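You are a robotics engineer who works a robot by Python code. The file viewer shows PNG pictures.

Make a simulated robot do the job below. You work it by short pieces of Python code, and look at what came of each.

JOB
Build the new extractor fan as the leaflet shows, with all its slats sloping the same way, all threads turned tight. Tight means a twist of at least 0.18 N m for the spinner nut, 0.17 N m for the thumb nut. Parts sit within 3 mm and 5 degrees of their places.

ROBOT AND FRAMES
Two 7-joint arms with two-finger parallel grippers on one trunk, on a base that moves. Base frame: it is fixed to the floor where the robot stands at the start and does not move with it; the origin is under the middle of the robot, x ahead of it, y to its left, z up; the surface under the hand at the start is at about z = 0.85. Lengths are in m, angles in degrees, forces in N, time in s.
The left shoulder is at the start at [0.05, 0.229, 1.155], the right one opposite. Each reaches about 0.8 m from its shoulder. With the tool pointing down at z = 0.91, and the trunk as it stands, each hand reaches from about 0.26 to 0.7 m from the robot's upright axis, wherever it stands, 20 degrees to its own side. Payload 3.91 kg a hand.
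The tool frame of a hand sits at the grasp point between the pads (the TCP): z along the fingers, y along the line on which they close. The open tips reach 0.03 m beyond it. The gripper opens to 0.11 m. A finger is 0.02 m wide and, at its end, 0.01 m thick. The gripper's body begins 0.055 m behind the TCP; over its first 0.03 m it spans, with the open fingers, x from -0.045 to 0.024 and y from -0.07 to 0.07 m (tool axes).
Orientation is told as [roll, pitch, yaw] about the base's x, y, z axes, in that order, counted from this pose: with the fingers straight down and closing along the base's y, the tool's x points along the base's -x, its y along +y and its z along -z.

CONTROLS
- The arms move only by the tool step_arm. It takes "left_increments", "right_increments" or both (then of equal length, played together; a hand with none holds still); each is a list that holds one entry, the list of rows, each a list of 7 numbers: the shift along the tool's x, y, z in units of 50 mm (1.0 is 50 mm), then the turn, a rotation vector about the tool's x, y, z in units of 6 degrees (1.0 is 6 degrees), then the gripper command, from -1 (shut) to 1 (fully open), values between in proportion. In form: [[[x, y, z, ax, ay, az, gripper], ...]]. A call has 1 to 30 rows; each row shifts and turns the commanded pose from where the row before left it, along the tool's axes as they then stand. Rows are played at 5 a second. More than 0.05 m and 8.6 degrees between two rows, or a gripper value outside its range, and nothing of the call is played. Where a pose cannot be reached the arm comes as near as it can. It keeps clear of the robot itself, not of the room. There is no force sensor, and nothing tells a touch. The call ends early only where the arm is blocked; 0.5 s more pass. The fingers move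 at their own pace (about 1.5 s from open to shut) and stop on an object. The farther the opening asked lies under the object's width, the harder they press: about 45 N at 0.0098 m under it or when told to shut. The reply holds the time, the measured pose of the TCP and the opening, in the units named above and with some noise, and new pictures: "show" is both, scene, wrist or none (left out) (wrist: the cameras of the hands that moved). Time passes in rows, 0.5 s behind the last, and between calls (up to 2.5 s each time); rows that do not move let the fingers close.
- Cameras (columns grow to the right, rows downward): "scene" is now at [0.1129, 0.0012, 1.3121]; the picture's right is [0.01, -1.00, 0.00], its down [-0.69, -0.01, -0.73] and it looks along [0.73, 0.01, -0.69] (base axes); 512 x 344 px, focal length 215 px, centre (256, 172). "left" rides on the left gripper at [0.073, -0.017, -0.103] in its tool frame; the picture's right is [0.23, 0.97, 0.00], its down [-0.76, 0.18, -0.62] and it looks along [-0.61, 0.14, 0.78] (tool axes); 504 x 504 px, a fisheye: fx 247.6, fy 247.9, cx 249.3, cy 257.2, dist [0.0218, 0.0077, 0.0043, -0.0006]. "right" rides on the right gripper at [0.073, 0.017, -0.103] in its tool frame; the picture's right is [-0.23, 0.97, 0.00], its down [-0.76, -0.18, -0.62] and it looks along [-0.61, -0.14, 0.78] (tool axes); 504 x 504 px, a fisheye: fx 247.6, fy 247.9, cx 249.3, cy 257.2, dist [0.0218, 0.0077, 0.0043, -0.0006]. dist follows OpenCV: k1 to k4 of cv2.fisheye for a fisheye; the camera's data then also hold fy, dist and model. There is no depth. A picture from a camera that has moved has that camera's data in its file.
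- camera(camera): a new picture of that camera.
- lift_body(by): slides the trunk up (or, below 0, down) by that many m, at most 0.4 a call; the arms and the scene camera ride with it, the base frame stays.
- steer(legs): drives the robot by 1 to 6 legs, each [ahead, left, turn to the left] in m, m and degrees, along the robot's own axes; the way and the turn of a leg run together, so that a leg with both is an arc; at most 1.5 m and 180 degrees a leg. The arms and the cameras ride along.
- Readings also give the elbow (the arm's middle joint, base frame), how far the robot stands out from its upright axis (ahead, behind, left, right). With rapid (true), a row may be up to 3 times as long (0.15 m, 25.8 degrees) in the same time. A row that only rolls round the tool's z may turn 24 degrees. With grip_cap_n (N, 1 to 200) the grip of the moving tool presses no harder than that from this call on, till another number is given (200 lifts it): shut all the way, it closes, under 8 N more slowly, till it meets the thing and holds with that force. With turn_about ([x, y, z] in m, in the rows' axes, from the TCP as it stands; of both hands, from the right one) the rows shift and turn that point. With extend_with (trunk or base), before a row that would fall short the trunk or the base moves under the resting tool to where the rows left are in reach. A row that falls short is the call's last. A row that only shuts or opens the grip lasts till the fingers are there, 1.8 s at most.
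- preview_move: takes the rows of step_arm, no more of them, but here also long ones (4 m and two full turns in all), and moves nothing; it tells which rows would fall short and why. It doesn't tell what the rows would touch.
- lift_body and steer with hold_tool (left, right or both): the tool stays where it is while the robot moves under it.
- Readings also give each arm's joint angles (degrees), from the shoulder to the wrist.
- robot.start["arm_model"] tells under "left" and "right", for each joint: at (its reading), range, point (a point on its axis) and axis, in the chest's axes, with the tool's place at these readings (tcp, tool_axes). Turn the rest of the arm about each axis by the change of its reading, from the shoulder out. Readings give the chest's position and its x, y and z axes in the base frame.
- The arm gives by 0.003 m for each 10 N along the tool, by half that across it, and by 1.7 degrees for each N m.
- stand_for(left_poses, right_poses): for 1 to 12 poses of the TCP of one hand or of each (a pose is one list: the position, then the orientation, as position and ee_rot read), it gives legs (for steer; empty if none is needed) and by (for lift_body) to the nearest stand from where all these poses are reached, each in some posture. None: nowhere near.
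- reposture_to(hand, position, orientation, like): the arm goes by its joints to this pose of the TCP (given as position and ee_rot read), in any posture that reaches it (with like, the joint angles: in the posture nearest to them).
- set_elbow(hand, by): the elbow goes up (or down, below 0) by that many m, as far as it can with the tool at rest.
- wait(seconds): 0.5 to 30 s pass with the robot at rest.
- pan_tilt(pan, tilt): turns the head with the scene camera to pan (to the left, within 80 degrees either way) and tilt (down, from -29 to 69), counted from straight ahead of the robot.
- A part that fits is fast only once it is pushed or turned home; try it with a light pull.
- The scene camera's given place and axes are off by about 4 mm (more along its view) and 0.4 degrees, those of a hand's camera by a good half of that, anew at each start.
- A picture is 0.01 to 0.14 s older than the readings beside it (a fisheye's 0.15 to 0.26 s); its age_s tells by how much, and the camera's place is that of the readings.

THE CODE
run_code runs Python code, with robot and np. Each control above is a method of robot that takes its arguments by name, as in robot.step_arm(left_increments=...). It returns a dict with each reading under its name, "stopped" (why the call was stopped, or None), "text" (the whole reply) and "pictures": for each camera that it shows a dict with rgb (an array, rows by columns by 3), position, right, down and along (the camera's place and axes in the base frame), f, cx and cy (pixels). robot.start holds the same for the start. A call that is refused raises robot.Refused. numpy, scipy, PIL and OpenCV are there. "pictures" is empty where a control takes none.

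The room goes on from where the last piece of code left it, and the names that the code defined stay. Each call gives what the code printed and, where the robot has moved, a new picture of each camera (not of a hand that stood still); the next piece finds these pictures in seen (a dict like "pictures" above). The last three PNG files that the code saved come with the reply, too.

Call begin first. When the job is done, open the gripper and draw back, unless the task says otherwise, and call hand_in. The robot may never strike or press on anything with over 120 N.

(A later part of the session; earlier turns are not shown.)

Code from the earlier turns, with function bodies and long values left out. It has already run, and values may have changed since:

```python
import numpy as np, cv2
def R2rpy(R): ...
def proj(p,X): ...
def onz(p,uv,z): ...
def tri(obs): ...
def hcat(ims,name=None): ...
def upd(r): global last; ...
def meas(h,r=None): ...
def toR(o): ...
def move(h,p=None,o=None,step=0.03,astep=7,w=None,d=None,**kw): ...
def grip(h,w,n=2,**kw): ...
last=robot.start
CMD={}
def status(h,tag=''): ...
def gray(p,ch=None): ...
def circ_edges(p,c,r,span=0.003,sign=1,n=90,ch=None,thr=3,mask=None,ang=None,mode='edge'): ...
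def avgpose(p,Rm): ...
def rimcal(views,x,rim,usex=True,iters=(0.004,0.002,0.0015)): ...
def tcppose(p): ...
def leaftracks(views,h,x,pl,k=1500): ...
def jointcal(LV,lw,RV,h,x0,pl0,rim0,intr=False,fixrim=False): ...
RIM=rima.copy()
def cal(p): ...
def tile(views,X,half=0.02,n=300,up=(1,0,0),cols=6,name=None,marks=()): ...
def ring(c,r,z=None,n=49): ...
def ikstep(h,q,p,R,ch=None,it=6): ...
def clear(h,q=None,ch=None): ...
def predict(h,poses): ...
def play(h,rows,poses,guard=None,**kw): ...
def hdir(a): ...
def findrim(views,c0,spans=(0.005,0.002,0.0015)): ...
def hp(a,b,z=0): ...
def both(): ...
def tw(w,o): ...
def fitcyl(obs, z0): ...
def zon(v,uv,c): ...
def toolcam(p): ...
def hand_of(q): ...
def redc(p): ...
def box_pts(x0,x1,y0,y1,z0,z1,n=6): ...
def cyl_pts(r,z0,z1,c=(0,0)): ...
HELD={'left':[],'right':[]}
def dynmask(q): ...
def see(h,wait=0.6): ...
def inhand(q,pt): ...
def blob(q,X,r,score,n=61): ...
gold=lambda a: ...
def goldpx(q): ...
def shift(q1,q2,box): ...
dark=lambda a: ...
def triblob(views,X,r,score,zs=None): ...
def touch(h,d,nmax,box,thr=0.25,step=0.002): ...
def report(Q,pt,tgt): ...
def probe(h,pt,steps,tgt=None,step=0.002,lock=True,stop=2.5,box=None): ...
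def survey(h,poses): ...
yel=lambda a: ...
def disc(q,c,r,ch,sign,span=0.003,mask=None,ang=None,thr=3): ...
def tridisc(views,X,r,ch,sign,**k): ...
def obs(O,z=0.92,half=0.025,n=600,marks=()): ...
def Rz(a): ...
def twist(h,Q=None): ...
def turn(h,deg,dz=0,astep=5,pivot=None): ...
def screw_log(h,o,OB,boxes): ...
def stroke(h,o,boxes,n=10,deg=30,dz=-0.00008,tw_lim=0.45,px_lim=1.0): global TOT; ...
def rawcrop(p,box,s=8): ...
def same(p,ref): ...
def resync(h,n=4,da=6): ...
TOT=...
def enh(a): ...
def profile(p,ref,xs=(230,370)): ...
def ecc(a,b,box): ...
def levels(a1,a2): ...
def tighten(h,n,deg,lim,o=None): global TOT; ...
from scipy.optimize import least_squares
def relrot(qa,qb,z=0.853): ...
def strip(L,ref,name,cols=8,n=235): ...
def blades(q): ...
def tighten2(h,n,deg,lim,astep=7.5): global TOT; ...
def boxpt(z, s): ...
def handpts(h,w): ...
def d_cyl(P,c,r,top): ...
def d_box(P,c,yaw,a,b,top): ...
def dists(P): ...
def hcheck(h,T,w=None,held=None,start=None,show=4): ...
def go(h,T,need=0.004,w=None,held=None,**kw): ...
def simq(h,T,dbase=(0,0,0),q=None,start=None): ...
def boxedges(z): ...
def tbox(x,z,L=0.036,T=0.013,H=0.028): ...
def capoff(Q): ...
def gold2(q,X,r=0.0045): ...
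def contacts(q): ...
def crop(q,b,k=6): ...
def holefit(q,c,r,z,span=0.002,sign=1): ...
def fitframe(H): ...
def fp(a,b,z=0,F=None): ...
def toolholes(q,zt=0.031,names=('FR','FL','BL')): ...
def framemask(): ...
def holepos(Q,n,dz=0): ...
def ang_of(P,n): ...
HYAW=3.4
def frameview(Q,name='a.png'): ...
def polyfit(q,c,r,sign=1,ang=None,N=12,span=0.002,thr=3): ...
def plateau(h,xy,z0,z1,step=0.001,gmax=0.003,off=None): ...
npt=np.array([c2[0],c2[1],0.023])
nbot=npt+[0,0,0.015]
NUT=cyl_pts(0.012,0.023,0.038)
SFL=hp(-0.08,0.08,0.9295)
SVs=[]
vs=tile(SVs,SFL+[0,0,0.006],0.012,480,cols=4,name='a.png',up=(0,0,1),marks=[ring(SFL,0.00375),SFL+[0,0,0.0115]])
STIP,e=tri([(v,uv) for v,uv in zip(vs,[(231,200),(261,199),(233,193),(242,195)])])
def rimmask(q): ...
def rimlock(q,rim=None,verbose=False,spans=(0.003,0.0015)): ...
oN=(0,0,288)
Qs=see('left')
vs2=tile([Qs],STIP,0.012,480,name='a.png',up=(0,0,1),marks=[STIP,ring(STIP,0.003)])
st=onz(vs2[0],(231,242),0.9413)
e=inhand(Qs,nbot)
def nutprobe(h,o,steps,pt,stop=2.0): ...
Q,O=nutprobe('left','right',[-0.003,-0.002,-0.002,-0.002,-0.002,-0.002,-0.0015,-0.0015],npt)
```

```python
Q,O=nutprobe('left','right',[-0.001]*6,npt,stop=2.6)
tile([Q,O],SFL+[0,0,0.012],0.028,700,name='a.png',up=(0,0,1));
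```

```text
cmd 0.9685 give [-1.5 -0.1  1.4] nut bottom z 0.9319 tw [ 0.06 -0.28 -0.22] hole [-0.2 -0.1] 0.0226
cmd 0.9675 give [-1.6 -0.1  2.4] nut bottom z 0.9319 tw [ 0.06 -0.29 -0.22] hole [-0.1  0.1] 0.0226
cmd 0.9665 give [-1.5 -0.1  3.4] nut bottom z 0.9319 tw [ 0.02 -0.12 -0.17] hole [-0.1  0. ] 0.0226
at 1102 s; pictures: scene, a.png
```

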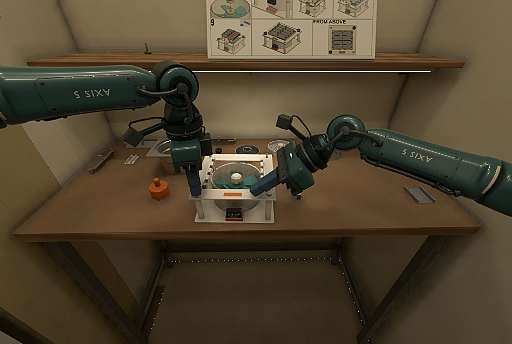

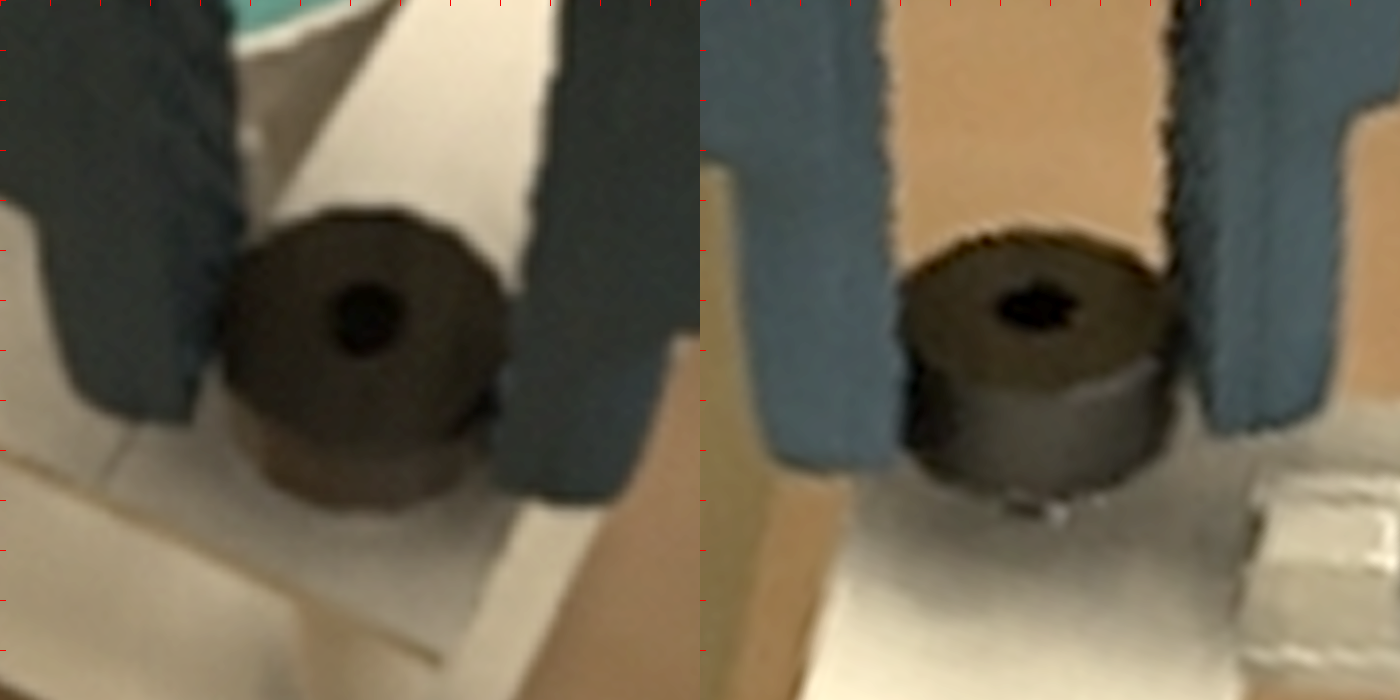

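```python
move('left',d=(0,0,0.0028),quiet=True)
NXY=CMD['left'][0][:2]+np.array([-0.0003,0.0]); HELD['left']=[]
grip('left',0.036,n=3,quiet=True)
move('left',np.r_[NXY,0.978],step=0.004,quiet=True)
turn('left',-45)
status('left')
zr=plateau('left',NXY,0.973,0.964,gmax=0.002)
O=see('right'); Q=see('left')
print(disc(toolcam(Q),(0,0,hand_of(Q)[0][2]-0.947),0.0032,None,1,span=0.002,thr=0.5))
tile([Q,O],SFL+[0,0,0.012],0.034,700,name='a.png',up=(0,0,1));
```

```text
left t=1107 pos [0.4118 0.1148 0.9787] rpy [   0.2    0.1 -117. ] open 0.0355 err [-0.8 -0.2  0.7] [-0.  -0.2 -0. ] J [110, 32, -100, 91, -73, 91, 116] elb [0.22 0.34 1.16] clr wall,shelf (0.118, 0.181) 
[(0.972, np.float64(0.7)), (0.971, np.float64(-0.5)), (0.97, np.float64(-0.5)), (0.969, np.float64(1.1)), (0.968, np.float64(-0.3)), (0.967, np.float64(0.5)), (0.966, np.float64(1.4)), (0.965, np.float64(2.3)), (0.964, np.float64(3.2))]
contact z 0.9673
(array([-0.0002, -0.0011,  0.0257]), np.float64(0.0032320747487477965))
at 1119 s; pictures: scene, left, a.png
```

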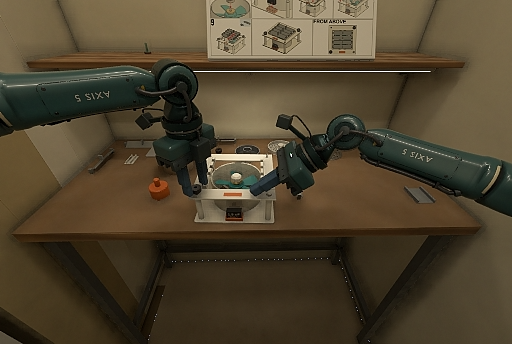

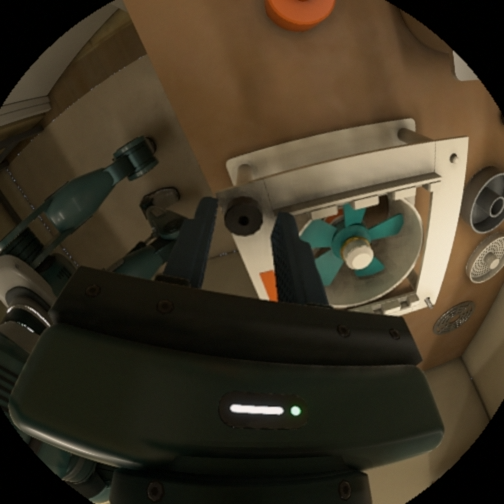

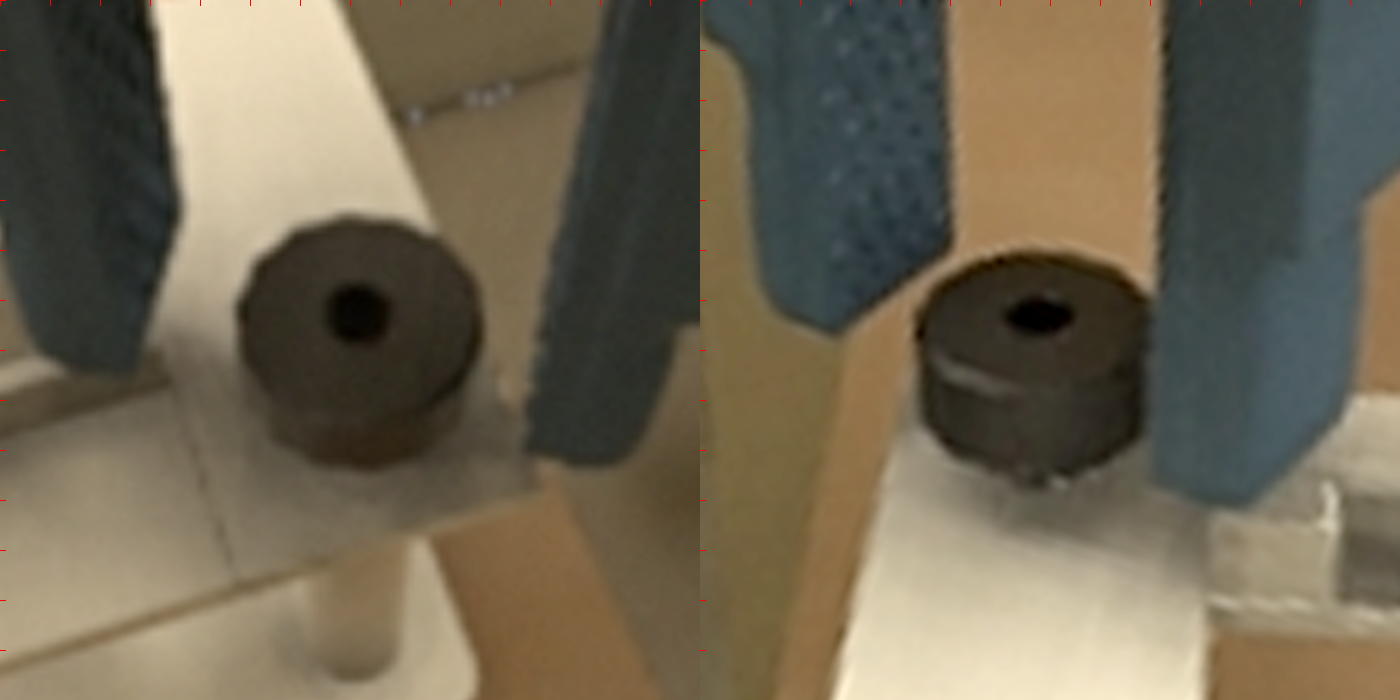

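```python
def nutoff(h,ztop,Q=None):
    Q=Q or see(h); p,R=hand_of(Q); zt=CMD[h][0][2]+0.0004-ztop
    c,r=disc(toolcam(Q),(0,0,zt),0.0032,None,1,span=0.002,thr=0.5); return (R@np.r_[c[:2],0])[:2],c
def yawof(h): return R2rpy(CMD[h][1])[2]%360
def centre(h,ztop,n=2):
    for i in range(n):
        d,c=nutoff(h,ztop); print('  nut off mm',(d*1000).round(2),'yaw %.0f'%yawof(h))
        if np.linalg.norm(d)<0.0003: break
        move(h,d=np.r_[d,0],quiet=True)
def run(h,o,n,deg,lim=0.6):
    global TOT
    t00=None
    for i in range(n):
        turn(h,-deg,0,astep=10); TOT+=deg; t0=twist(h); w0=last[h+'_opening']
        upd(robot.wait(seconds=0.5)); p=meas(h)[0]; t=twist(h)
        print(TOT,'yaw %.0f'%yawof(h),'z %.4f'%p[2],'give',((p-CMD[h][0])*1000).round(1),'tw0',t0.round(2),'tw',t.round(2),w0,last[h+'_opening'])
        if t[2]>lim: return True
    return False
move('left',np.r_[NXY,0.972],quiet=True)
turn('left',45,astep=10); move('left',np.r_[NXY,0.9708],quiet=True)
centre('left',0.947)
grip('left',0.0,n=3,grip_cap_n=30)
move('left',d=(0,0,-0.0018),quiet=True); TOT=0
O0=see('right')
run('left','right',6,51.43)
O=see('right'); print(shift(O0,O,(330,60,420,100)))
tile([O0,O],SFL+[0,0,0.012],0.034,700,name='a.png',up=(0,0,1));
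```

```text
nut off mm [ 0.47 -0.69] yaw 288
  nut off mm [-0.3   0.38] yaw 288
 left t=1124 pos [0.4117 0.1146 0.9708] rpy [  0.   0. -72.] open 0.0223 err [-1.  -0.1  0. ] [-0.  0. -0.] J [113, 31, -105, 91, -70, 87, 160] elb [0.22 0.34 1.17] clr wall,shelf (0.123, 0.179) 
51.43 yaw 237 z 0.9719 give [-1.5 -0.2  2.9] tw0 [0.14 0.03 0.13] tw [0.14 0.03 0.03] 0.0223 0.0223
102.86 yaw 185 z 0.9700 give [-1.6  1.1  1. ] tw0 [0.29 0.13 0.26] tw [ 0.4   0.04 -0.04] 0.0224 0.0224
154.29 yaw 134 z 0.9709 give [-0.4  1.   1.9] tw0 [ 0.28 -0.29  0.19] tw [ 0.28 -0.29  0.19] 0.0224 0.0225
205.72 yaw 82 z 0.9706 give [-0.2  0.8  1.6] tw0 [ 0.24 -0.44  0.22] tw [ 0.24 -0.44  0.22] 0.0225 0.0225
257.15 yaw 31 z 0.9698 give [0.6 0.2 0.8] tw0 [-0.03 -0.14  0.35] tw [-0.03 -0.14  0.35] 0.0225 0.0225
308.58 yaw 339 z 0.9700 give [-1.2 -0.1  1. ] tw0 [-0.11 -0.28  0.08] tw [-0.11 -0.28  0.08] 0.0225 0.0225
[0.23 0.59]
at 1138 s; pictures: scene, left, a.png
```

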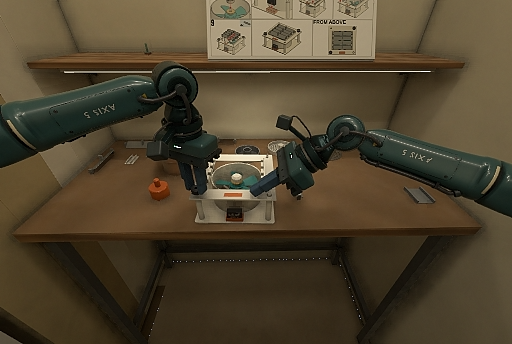

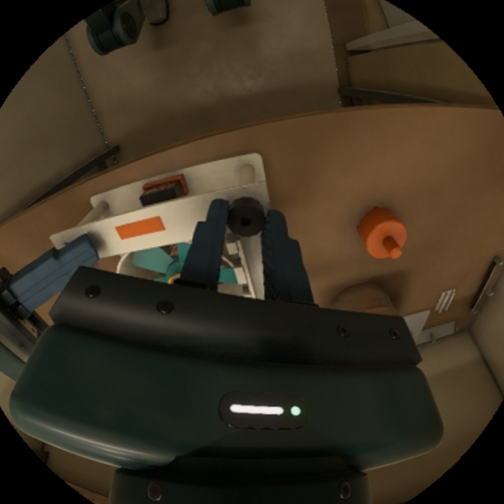

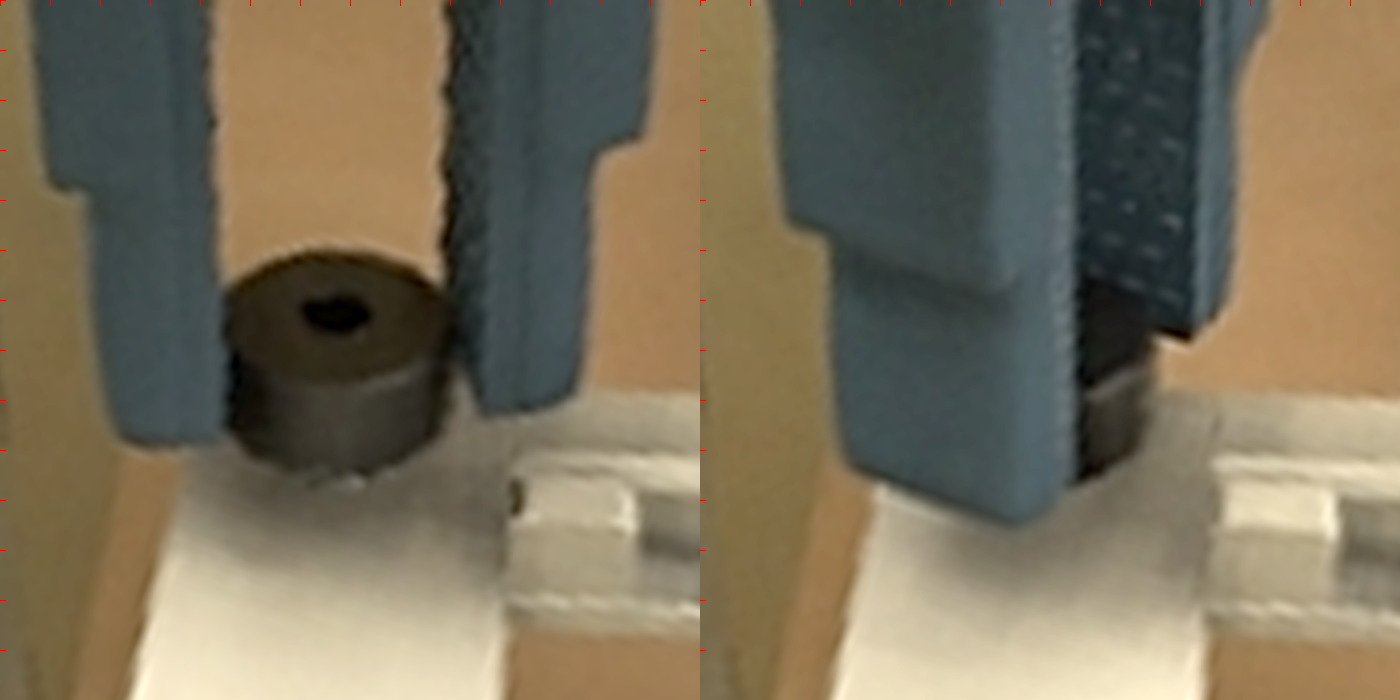

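```python
OL=[O0]
def restroke(h,o,ztop,zg,push,back=308.58,cap=30):
    grip(h,0.034,n=3,quiet=True)
    move(h,np.r_[CMD[h][0][:2],zg+0.001],quiet=True); turn(h,back,astep=20)
    move(h,np.r_[CMD[h][0][:2],zg],quiet=True); centre(h,ztop,1)
    OL.append(see(o)); grip(h,0.0,n=3,grip_cap_n=cap,quiet=True); move(h,d=(0,0,-push),quiet=True)
restroke('left','right',0.9462,0.970,0.0014); tight=run('left','right',6,51.43)
if not tight:
    restroke('left','right',0.9453,0.9698,0.0013); tight=run('left','right',6,51.43)
tile(OL,SFL+[0,0,0.012],0.024,600,name='a.png',up=(0,0,1));
```

```text
nut off mm [ 0.45 -0.82] yaw 288
360.01 yaw 237 z 0.9693 give [-1.1  1.5  0.7] tw0 [0.14 0.03 0.03] tw [0.14 0.03 0.03] 0.0222 0.0222
411.44 yaw 185 z 0.9683 give [-2.6  0.8 -0.3] tw0 [ 0.3   0.03 -0.04] tw [ 0.3   0.03 -0.14] 0.0222 0.0222
462.87 yaw 134 z 0.9678 give [-0.6  1.8 -0.8] tw0 [ 0.   -0.   -0.01] tw [ 0.   -0.   -0.01] 0.0222 0.0222
514.3 yaw 82 z 0.9677 give [-0.6  1.3 -0.9] tw0 [-0.14 -0.28  0.42] tw [-0.24 -0.27  0.32] 0.0222 0.0222
565.7299999999999 yaw 31 z 0.9687 give [0.2 0.9 0.1] tw0 [ 0.15 -0.26 -0.05] tw [ 0.1  -0.17  0.05] 0.0222 0.0222
617.1599999999999 yaw 339 z 0.9680 give [-0.6 -0.2 -0.6] tw0 [-0.07 -0.19  0.08] tw [-0.07 -0.19  0.08] 0.0222 0.0222
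  nut off mm [ 0.09 -0.54] yaw 288
668.5899999999998 yaw 237 z 0.9699 give [-2.2 -0.8  1.4] tw0 [ 0.03 -0.14  0.43] tw [ 0.03 -0.14  0.43] 0.0229 0.0229
720.0199999999998 yaw 185 z 0.9694 give [-2.3  0.2  0.9] tw0 [-0.03  0.3   0.46] tw [-0.03  0.3   0.36] 0.0229 0.0229
771.4499999999997 yaw 134 z 0.9687 give [-1.4  2.2  0.2] tw0 [0.21 0.07 0.59] tw [ 0.28 -0.01  0.49] 0.0229 0.0229
822.8799999999997 yaw 82 z 0.9685 give [-0.9  2.3  0. ] tw0 [ 0.16 -0.32  0.62] tw [ 0.16 -0.32  0.62] 0.0229 0.0229
at 1178 s; pictures: scene, left, a.png
```

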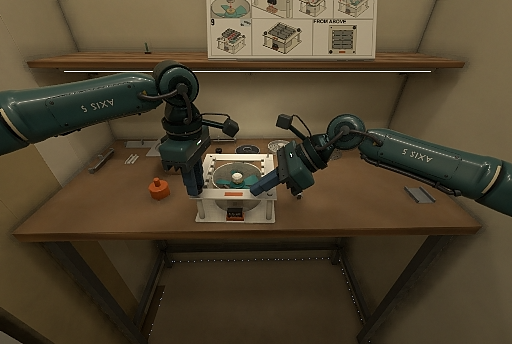

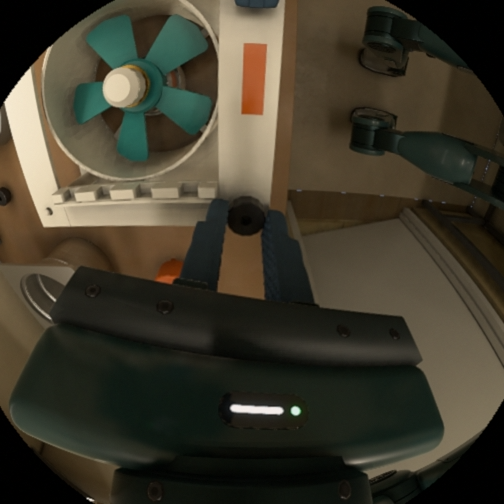

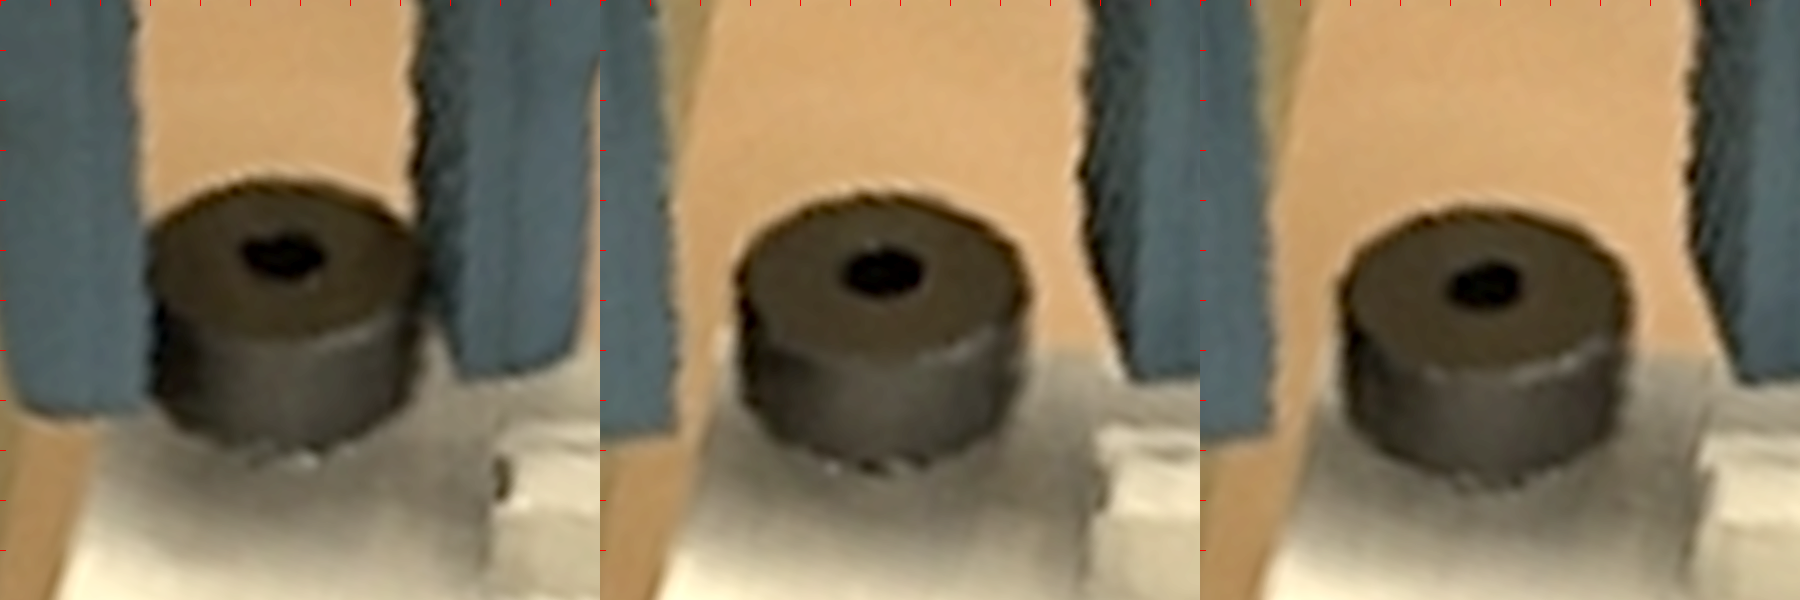

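```python
def fine(h,n,deg=6.4):
    global TOT
    for i in range(n):
        turn(h,-deg,0,astep=10); TOT+=deg; t0=twist(h); w0=last[h+'_opening']; p=meas(h)[0]
        print('%.0f'%TOT,'yaw %.0f'%yawof(h),'give',((p-CMD[h][0])*1000).round(1),'tw0',t0.round(2),w0)
fine('left',8)
O=see('right'); Q=see('left')
tile([Q,O],SFL+[0,0,0.012],0.028,700,name='a.png',up=(0,0,1));
```

```text
829 yaw 76 give [-0.4  1.4  0.5] tw0 [ 0.15 -0.24  0.52] 0.0229
836 yaw 69 give [-0.8  0.9  0.5] tw0 [ 0.15 -0.16  0.42] 0.0229
842 yaw 63 give [-0.5  1.4  2. ] tw0 [ 0.36 -0.18  0.52] 0.0229
848 yaw 57 give [-0.3  1.3  1.9] tw0 [ 0.34 -0.22  0.52] 0.0228
855 yaw 50 give [-0.3  1.2  1.9] tw0 [ 0.22 -0.05  0.52] 0.0228
861 yaw 44 give [-0.3  1.1  1.9] tw0 [ 0.14 -0.29  0.22] 0.0228
868 yaw 37 give [-0.3  0.9  1.8] tw0 [ 0.32 -0.26  0.42] 0.0228
874 yaw 31 give [-0.1  0.5  1. ] tw0 [ 0.14 -0.03  0.22] 0.0228
at 1183 s; pictures: scene, left, a.png
```

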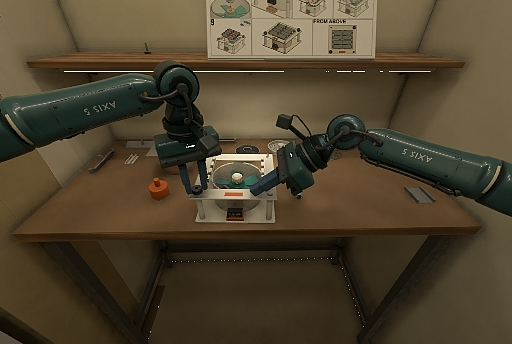

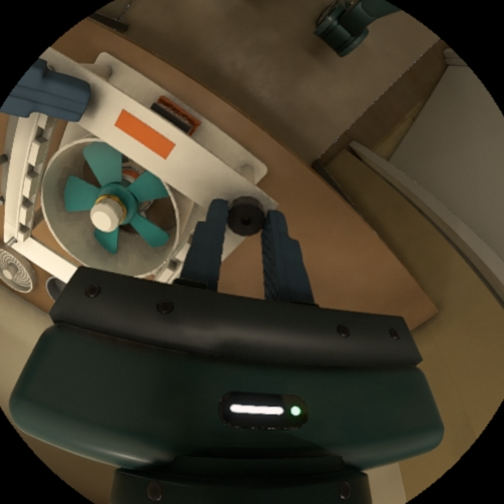

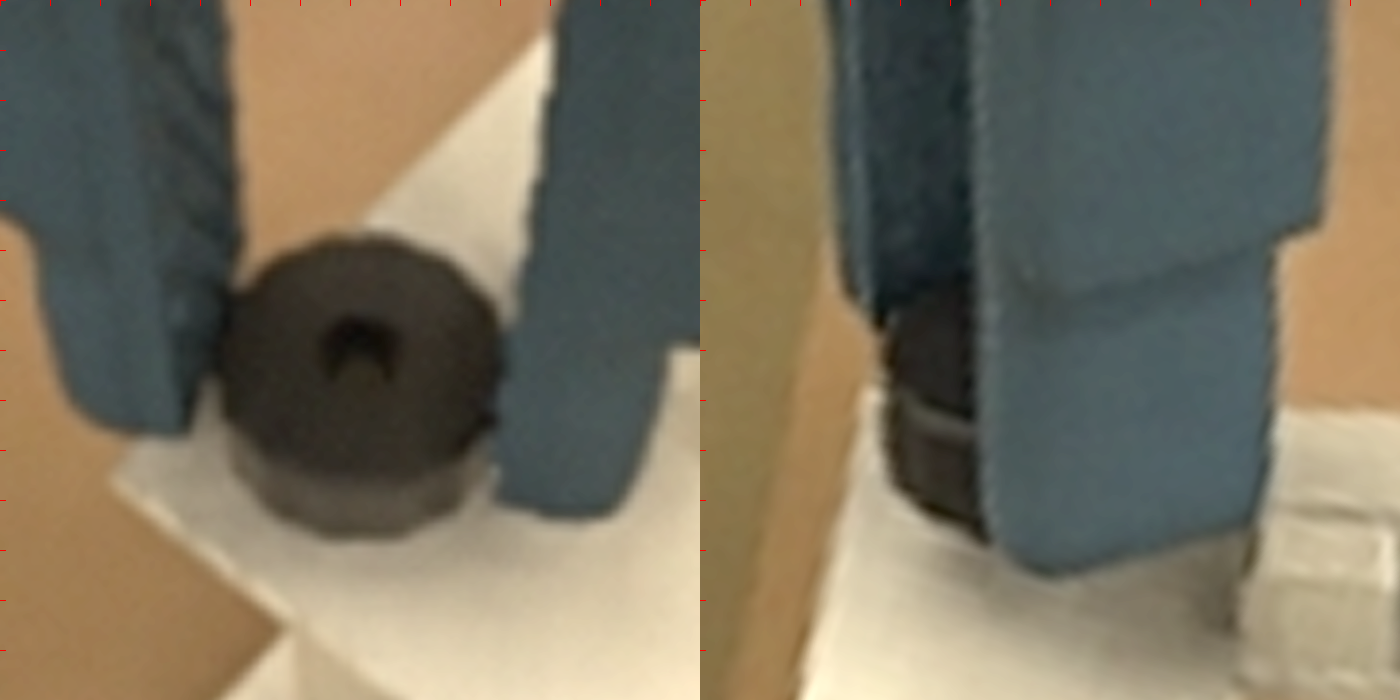

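```python
def run2(h,n,deg=19.29,lim=0.85,dw=0.00035):
    global TOT
    w00=last[h+'_opening']; L=[]
    for i in range(n):
        turn(h,-deg,0,astep=10); TOT+=deg; t0=twist(h); w0=last[h+'_opening']; p=meas(h)[0]
        L.append('%.0f: z%.1f tw%.2f w%.1f'%(TOT,(p[2]-CMD[h][0][2])*1000,t0[2],w0*1000))
        if t0[2]>lim or abs(w0-w00)>dw: print(' | '.join(L)); print('stop at yaw',yawof(h),w00); return True
    print(' | '.join(L)); return False
tight=run2('left',2)
if not tight:
    restroke('left','right',0.9445,0.9693,0.0009,back=308.58-12.86); print(last['left_opening'],yawof('left')); tight=run2('left',16)
O=see('right'); Q=see('left')
tile([Q,OL[-1],O],SFL+[0,0,0.012],0.024,600,name='a.png',up=(0,0,1));
```

```text
893: z0.9 tw0.31 w22.8 | 913: z0.8 tw0.00 w22.8
  nut off mm [-1.15 -1.01] yaw 288
0.0223 288.2199999999984
932: z2.2 tw0.57 w22.7
stop at yaw 268.92999999999927 0.0223
at 1196 s; pictures: scene, left, a.png
```

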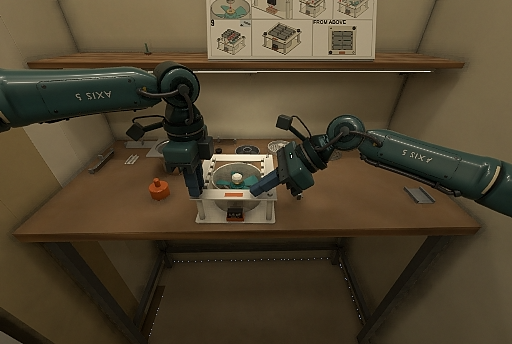

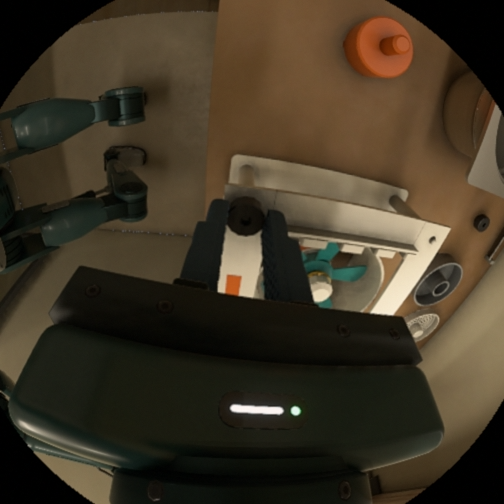

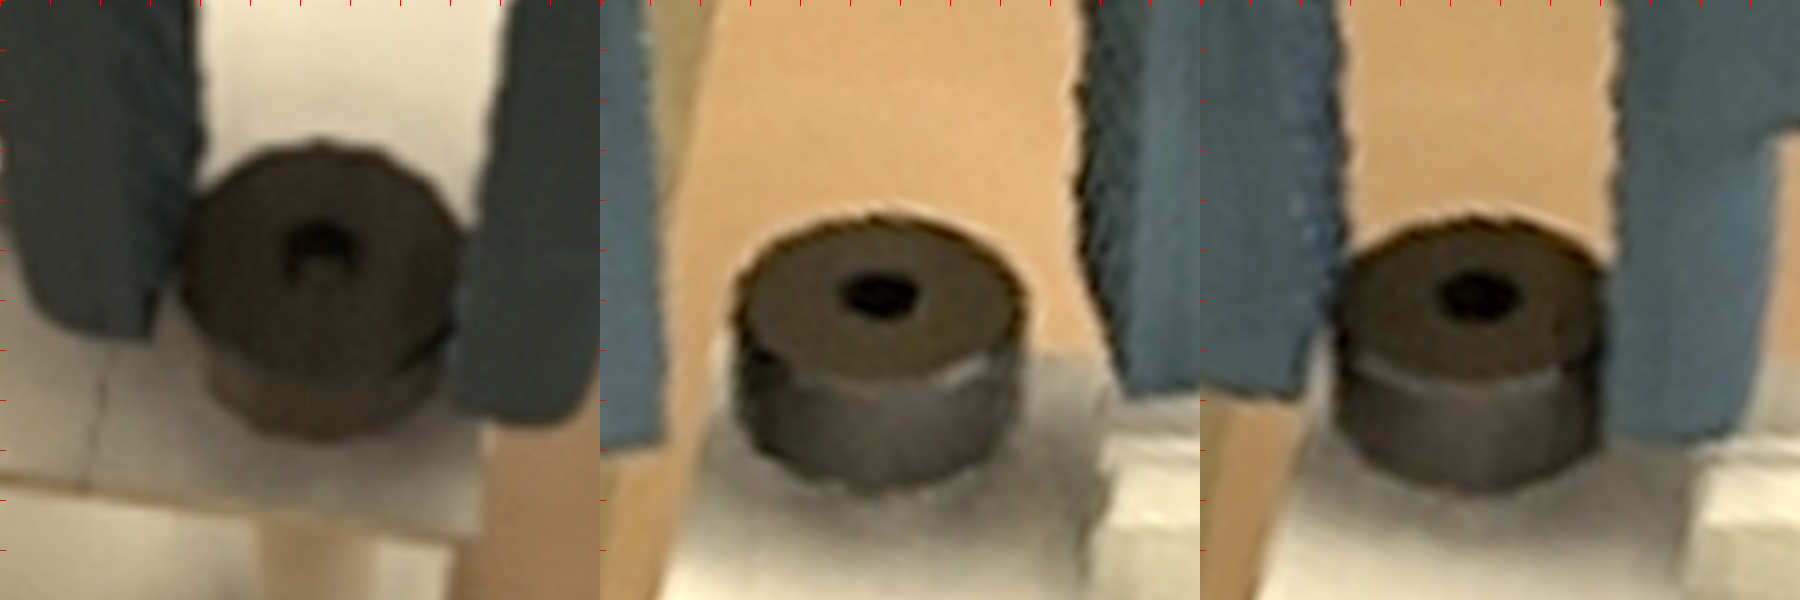

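```python
print(CMD['left'][0],NXY)
NXY=np.array([0.4126,0.1146])
grip('left',0.034,n=3,quiet=True); move('left',np.r_[NXY,0.9693],quiet=True); turn('left',19.29); 
Q=see('left'); t=toolcam(Q); print(disc(t,(0,0,0.0252),0.0118,None,1,span=0.002,thr=1,ang=np.r_[120:241:3.]))
grip('left',0.0,n=3,grip_cap_n=30); move('left',d=(0,0,-0.0009),quiet=True)
tight=run2('left',16,dw=0.0005)
```

```text
[0.4121 0.1123 0.9684] [0.4126 0.115 ]
(array([-0.0013, -0.0012,  0.0252]), np.float64(0.011627388071395139))
 left t=1200 pos [0.4109 0.1147 0.9688] rpy [  0.   -0.1 -71.8] open 0.0226 err [-1.7  0.1 -0.5] [-0.1 -0.  -0. ] J [112, 31, -105, 91, -71, 87, 161] elb [0.21 0.34 1.17] clr wall,shelf (0.12, 0.181) 
951: z0.4 tw0.27 w22.6 | 971: z0.6 tw0.46 w22.6 | 990: z0.6 tw0.25 w22.6 | 1009: z0.2 tw0.44 w22.6 | 1028: z0.1 tw0.13 w22.6 | 1048: z0.4 tw0.02 w22.6 | 1067: z0.3 tw0.11 w22.3 | 1086: z0.3 tw0.00 w22.5 | 1106: z-0.4 tw-0.01 w22.5 | 1125: z-0.5 tw0.08 w22.5 | 1144: z-0.9 tw0.07 w22.5 | 1163: z-1.0 tw0.36 w22.5 | 1183: z-1.0 tw0.05 w22.5 | 1202: z0.2 tw-0.16 w22.5 | 1221: z0.2 tw-0.07 w22.5 | 1241: z-0.2 tw0.12 w22.5
at 1213 s; pictures: scene, left
```

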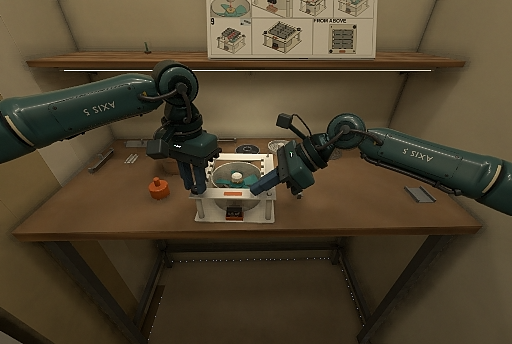

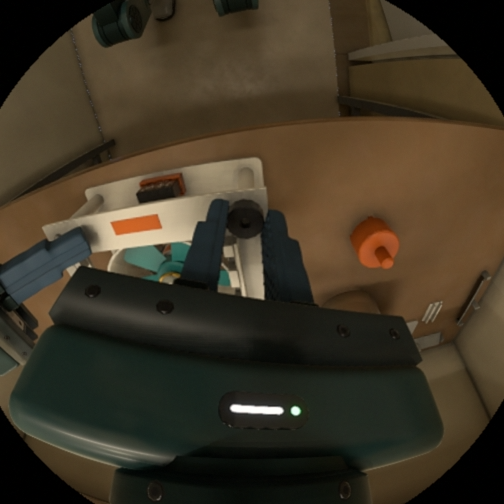

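```python
print(last['robot x, y, heading'],last['chest position'],np.round(last['chest axes'],4)); status('left'); status('right')
O=see('right'); print(shift(O0,O,(330,60,420,100)),shift(O0,O,(450,100,490,130)))
grip('left',0.034,n=3,quiet=True); status('left')
move('left',np.r_[NXY,0.9703],quiet=True); turn('left',308.58,astep=20); move('left',np.r_[NXY,0.9693],quiet=True)
Q=see('left'); t=toolcam(Q); print(disc(t,(0,0,0.026),0.0118,None,1,span=0.002,thr=1,ang=np.r_[120:241:3.]))
O=see('right'); OL.append(O)
tile([Q,OL[-2],O],SFL+[0,0,0.012],0.024,600,name='a.png',up=(0,0,1));
```

```text
[-0.0647, -0.0541, 4.4] [-0.0633, -0.0523, 1.0661] [[ 0.9972  0.075   0.0009]
 [-0.075   0.9972 -0.0003]
 [-0.0009  0.0003  1.    ]]
 left t=1213 pos [0.4126 0.1162 0.9682] rpy [  0.1   0.4 -20.3] open 0.0225 err [ 0.   1.6 -0.2] [0.2 0.3 0.1] J [99, 32, -86, 91, -82, 99, -145] elb [0.23 0.35 1.11] clr wall,shelf (0.117, 0.179) 
 right t=1213 pos [ 0.4208 -0.0308  0.9552] rpy [  0.1  50.5 -86.4] open 0.0 err [-1.5 -0.   5.6] [ 0.5 -0.   0.1] J [84, 38, -81, 96, -64, 54, -40] elb [ 0.27 -0.43  1.04] clr wall,shelf (0.067, 0.195) 
[1.7  0.93] [0.12 0.05]
 left t=1214 pos [0.4127 0.1149 0.9683] rpy [  0.3  -0.2 -20.4] open 0.0336 err [ 0.1  0.3 -0.1] [ 0.2 -0.3  0. ] J [99, 32, -86, 91, -82, 98, -145] elb [0.23 0.35 1.11] clr wall,shelf (0.117, 0.181) 
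(array([0.0002, 0.0009, 0.026 ]), np.float64(0.011390753029414535))
at 1221 s; pictures: scene, left, a.png
```

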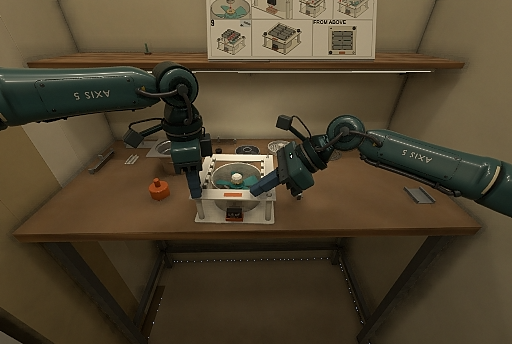

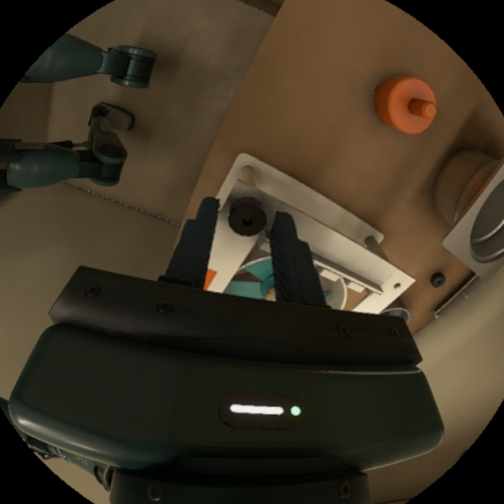

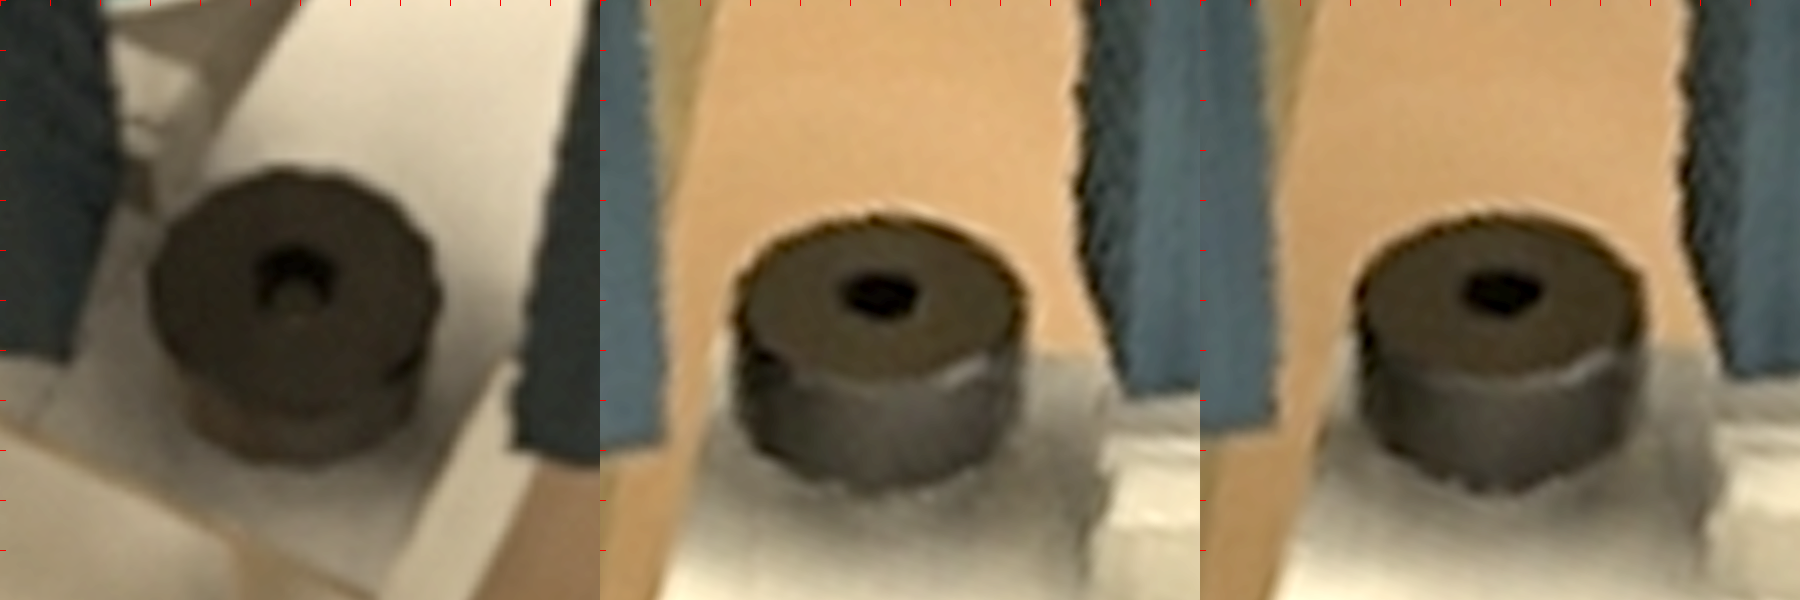

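```python
NXY=NXY+[0.0006,0.0002]
move('left',np.r_[NXY,0.9688],quiet=True)
grip('left',0.0,n=3,grip_cap_n=30); move('left',d=(0,0,-0.0004),quiet=True)
O1=see('right')
tight=run2('left',16,dw=0.0005)
O=see('right'); print(shift(O1,O,(330,60,420,100)))
```

```text
left t=1222 pos [0.413  0.1151 0.9685] rpy [  0.2  -0.2 -71.7] open 0.0227 err [-0.2  0.3 -0.3] [-0.1 -0.3  0.1] J [112, 31, -104, 91, -72, 87, 161] elb [0.21 0.34 1.17] clr wall,shelf (0.121, 0.181) 
1260: z0.0 tw-0.07 w22.7 | 1279: z0.0 tw0.12 w22.7 | 1298: z-0.3 tw0.01 w22.7 | 1318: z-0.3 tw-0.20 w22.7 | 1337: z-0.4 tw-0.01 w22.7 | 1356: z-0.1 tw-0.12 w22.7 | 1376: z-0.2 tw-0.03 w22.7 | 1395: z-0.2 tw0.16 w22.7 | 1414: z-0.2 tw0.25 w22.7 | 1433: z-0.2 tw0.24 w22.7 | 1453: z-0.2 tw0.33 w22.7 | 1472: z-0.2 tw0.42 w22.4 | 1491: z0.5 tw-0.09 w22.4 | 1511: z0.5 tw0.40 w22.4 | 1530: z0.6 tw0.19 w22.4 | 1549: z0.6 tw0.28 w22.4
[-0.32  0.03]
at 1237 s; pictures: scene, left
```

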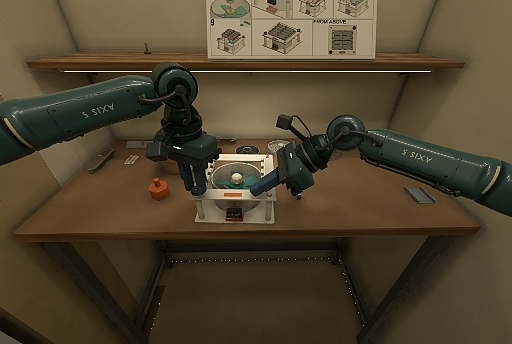

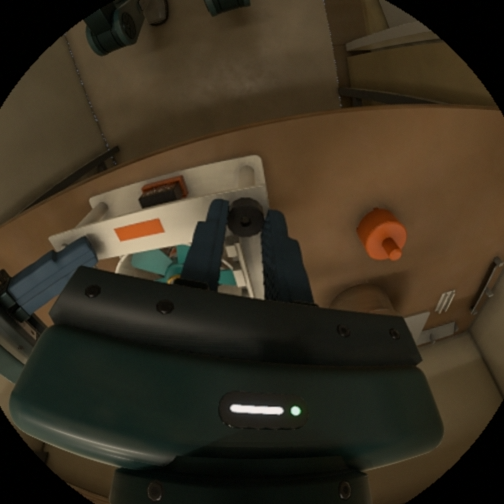

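```python
grip('left',0.034,n=3,quiet=True)
move('left',np.r_[NXY,0.9703],quiet=True); turn('left',308.58,astep=20); move('left',np.r_[NXY,0.9693],quiet=True)
OL.append(see('right'))
def darkc(q,c,r=5):
    g=gray(q); yy,xx=np.mgrid[0:504,0:504]
    for i in range(3):
        m=((xx-c[0])**2/1.6+(yy-c[1])**2*1.6<r*r); w=np.clip(np.percentile(g[m],70)-g,0,None)*m; c=np.array([(xx*w).sum(),(yy*w).sum()])/w.sum()
    return c
c=proj(OL[0],SFL+[0,0,0.0175])
for i,q in enumerate(OL):
    c=darkc(q,c); s=shift(OL[0],q,(262,70,330,100)); print(i,c.round(2),s,(c-s).round(2))
print('px per mm',(proj(OL[0],SFL+[0,0,0.0165])-proj(OL[0],SFL+[0,0,0.0175])))
hcat([crop(q,(200,55,270,110),5) for q in OL[1:]],'a.png')
```

```text
0 [221.68  78.47] [-0.  0.] [221.68  78.47]
1 [221.71  80.04] [0.12 0.67] [221.59  79.37]
2 [222.44  81.21] [0.67 1.19] [221.77  80.02]
3 [221.99  82.46] [0.2  1.51] [221.79  80.95]
4 [223.81  81.53] [1.27 0.61] [222.54  80.92]
5 [223.44  82.03] [0.54 0.58] [222.9   81.45]
px per mm [0.3017 0.885 ]
at 1244 s; pictures: scene, left, a.png
```

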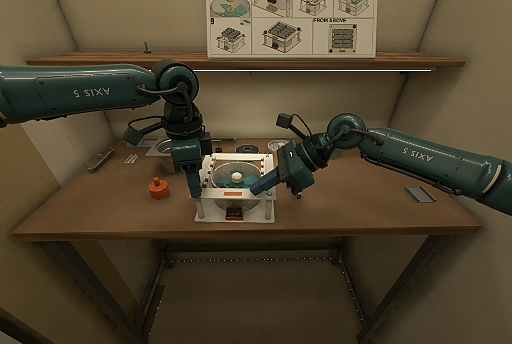

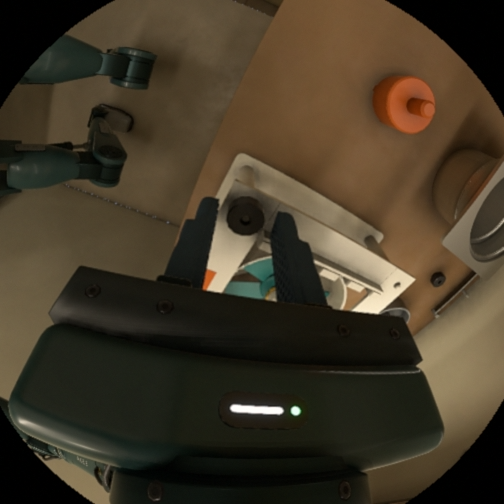

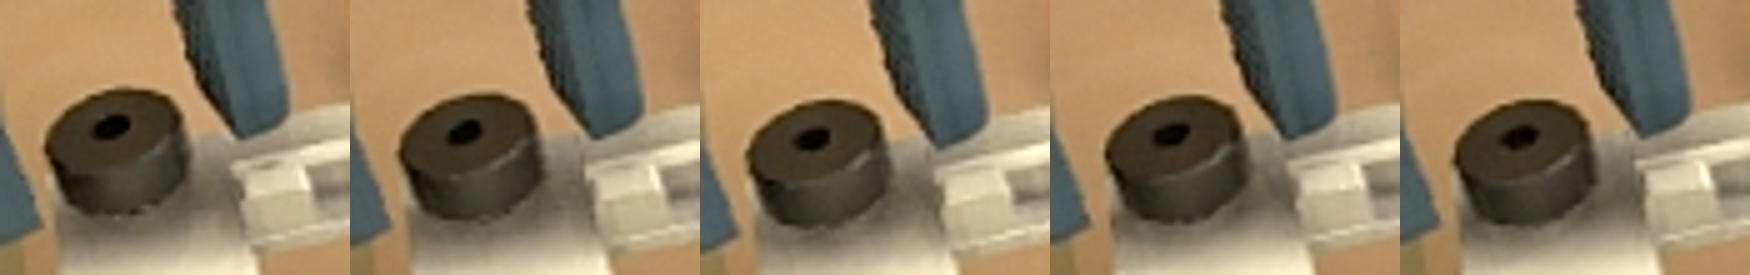

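```python
move('left',np.r_[NXY,0.9686],quiet=True)
grip('left',0.0,n=3,grip_cap_n=30); move('left',d=(0,0,-0.0003),quiet=True)
O1=see('right')
tight=run2('left',16,dw=0.0005)
O=see('right'); print(shift(O1,O,(330,60,420,100)))
```

```text
left t=1246 pos [0.4128 0.1137 0.9682] rpy [  0.2   0.  -72. ] open 0.0225 err [-0.4 -1.1 -0.4] [ 0.1 -0.2 -0.1] J [112, 31, -105, 91, -71, 87, 161] elb [0.22 0.34 1.17] clr wall,shelf (0.121, 0.18) 
1569: z0.9 tw0.39 w22.5 | 1588: z0.8 tw0.48 w22.3 | 1607: z0.9 tw0.27 w22.6 | 1626: z1.1 tw0.16 w22.7 | 1646: z1.1 tw0.15 w22.2 | 1665: z1.1 tw-0.06 w22.5 | 1684: z0.3 tw0.53 w22.8 | 1704: z0.2 tw0.32 w22.5 | 1723: z0.8 tw0.01 w22.5 | 1742: z0.0 tw0.50 w22.5 | 1761: z-0.7 tw0.09 w22.4 | 1781: z-0.1 tw0.18 w22.9 | 1800: z-0.5 tw0.37 w22.7 | 1819: z-0.3 tw-0.24 w22.8 | 1839: z-0.3 tw0.35 w22.3 | 1858: z-0.3 tw-0.06 w22.3
[2.57 2.42]
at 1260 s; pictures: scene, left
```

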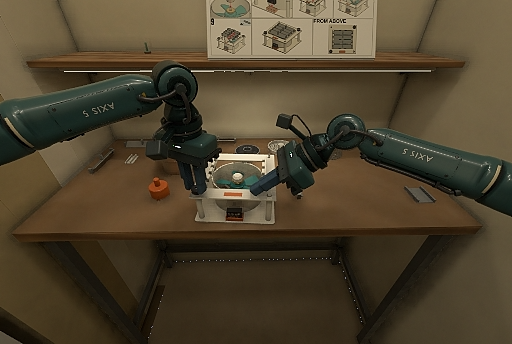

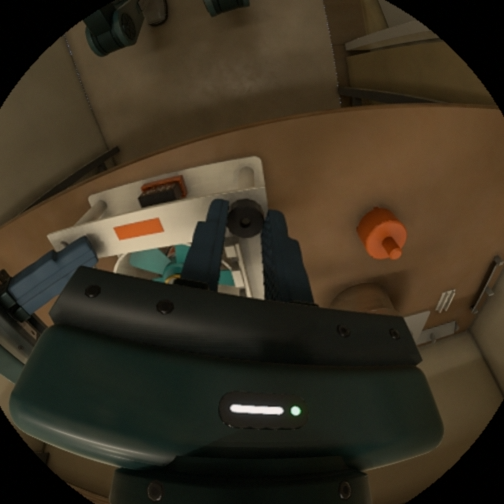

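```python
grip('left',0.034,n=3,quiet=True)
move('left',np.r_[NXY,0.9705],quiet=True); turn('left',210,astep=20)
Q=see('left'); t=toolcam(Q); c,r=disc(t,(0,0,0.0283),0.0118,None,1,span=0.003,thr=1,ang=np.r_[120:241:3.]); d=(hand_of(Q)[1]@np.r_[c[:2],0]); print(c,r,d,yawof('left'))
move('left',np.r_[NXY+0.7*d[:2],0.9645],step=0.003)
grip('left',0.0,n=3,grip_cap_n=200); O1=see('right'); Q1=see('left')
fine('left',8,deg=6.4)
O=see('right'); Q2=see('left'); print(shift(O1,O,(330,60,420,100)))
hcat([crop(q,(215,185,280,250),9) for q in (Q1,Q2)],'a.png')
```

```text
[-0.0001  0.0001  0.0283] 0.011660156754047933 [-0.0001 -0.0001 -0.    ] 189.45999999999444
 left t=1266 pos [0.4131 0.1149 0.9652] rpy [  -0.2   -0.1 -170.6] open 0.0344 err [-0.   0.2  0.7] [ 0.2  0.1 -0.1] J [106, 32, -97, 91, -76, 92, 63] elb [0.22 0.34 1.14] clr wall,shelf (0.117, 0.178) 
 left t=1267 pos [0.4116 0.115  0.9652] rpy [  -0.2   -0.1 -170.6] open 0.0223 err [-1.5  0.3  0.7] [ 0.2  0.1 -0.1] J [106, 32, -97, 91, -76, 92, 64] elb [0.22 0.34 1.14] clr wall,shelf (0.117, 0.179) 
1864 yaw 183 give [-0.8  0.9 -0.2] tw0 [ 0.21 -0.09  0.34] 0.0221
1871 yaw 177 give [-0.8  1.2 -0.3] tw0 [-0.01 -0.2   0.44] 0.0221
1877 yaw 170 give [-0.9  1.4 -0.3] tw0 [ 0.03 -0.41  0.64] 0.0221
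1883 yaw 164 give [-0.3  0.5  0.6] tw0 [-0.12 -0.07  0.54] 0.0221
1890 yaw 157 give [-0.3  0.7  0.6] tw0 [-0.08 -0.19  0.74] 0.0221
1896 yaw 151 give [0.2 0.9 0.6] tw0 [ 0.18 -0.1   0.74] 0.0225
1903 yaw 145 give [-0.8  1.9  0.1] tw0 [ 0.19 -0.25  0.84] 0.0227
1909 yaw 138 give [-1.1  1.8  0.1] tw0 [ 0.09 -0.35  0.24] 0.0226
[3.5  3.53]
at 1274 s; pictures: scene, left, a.png
```

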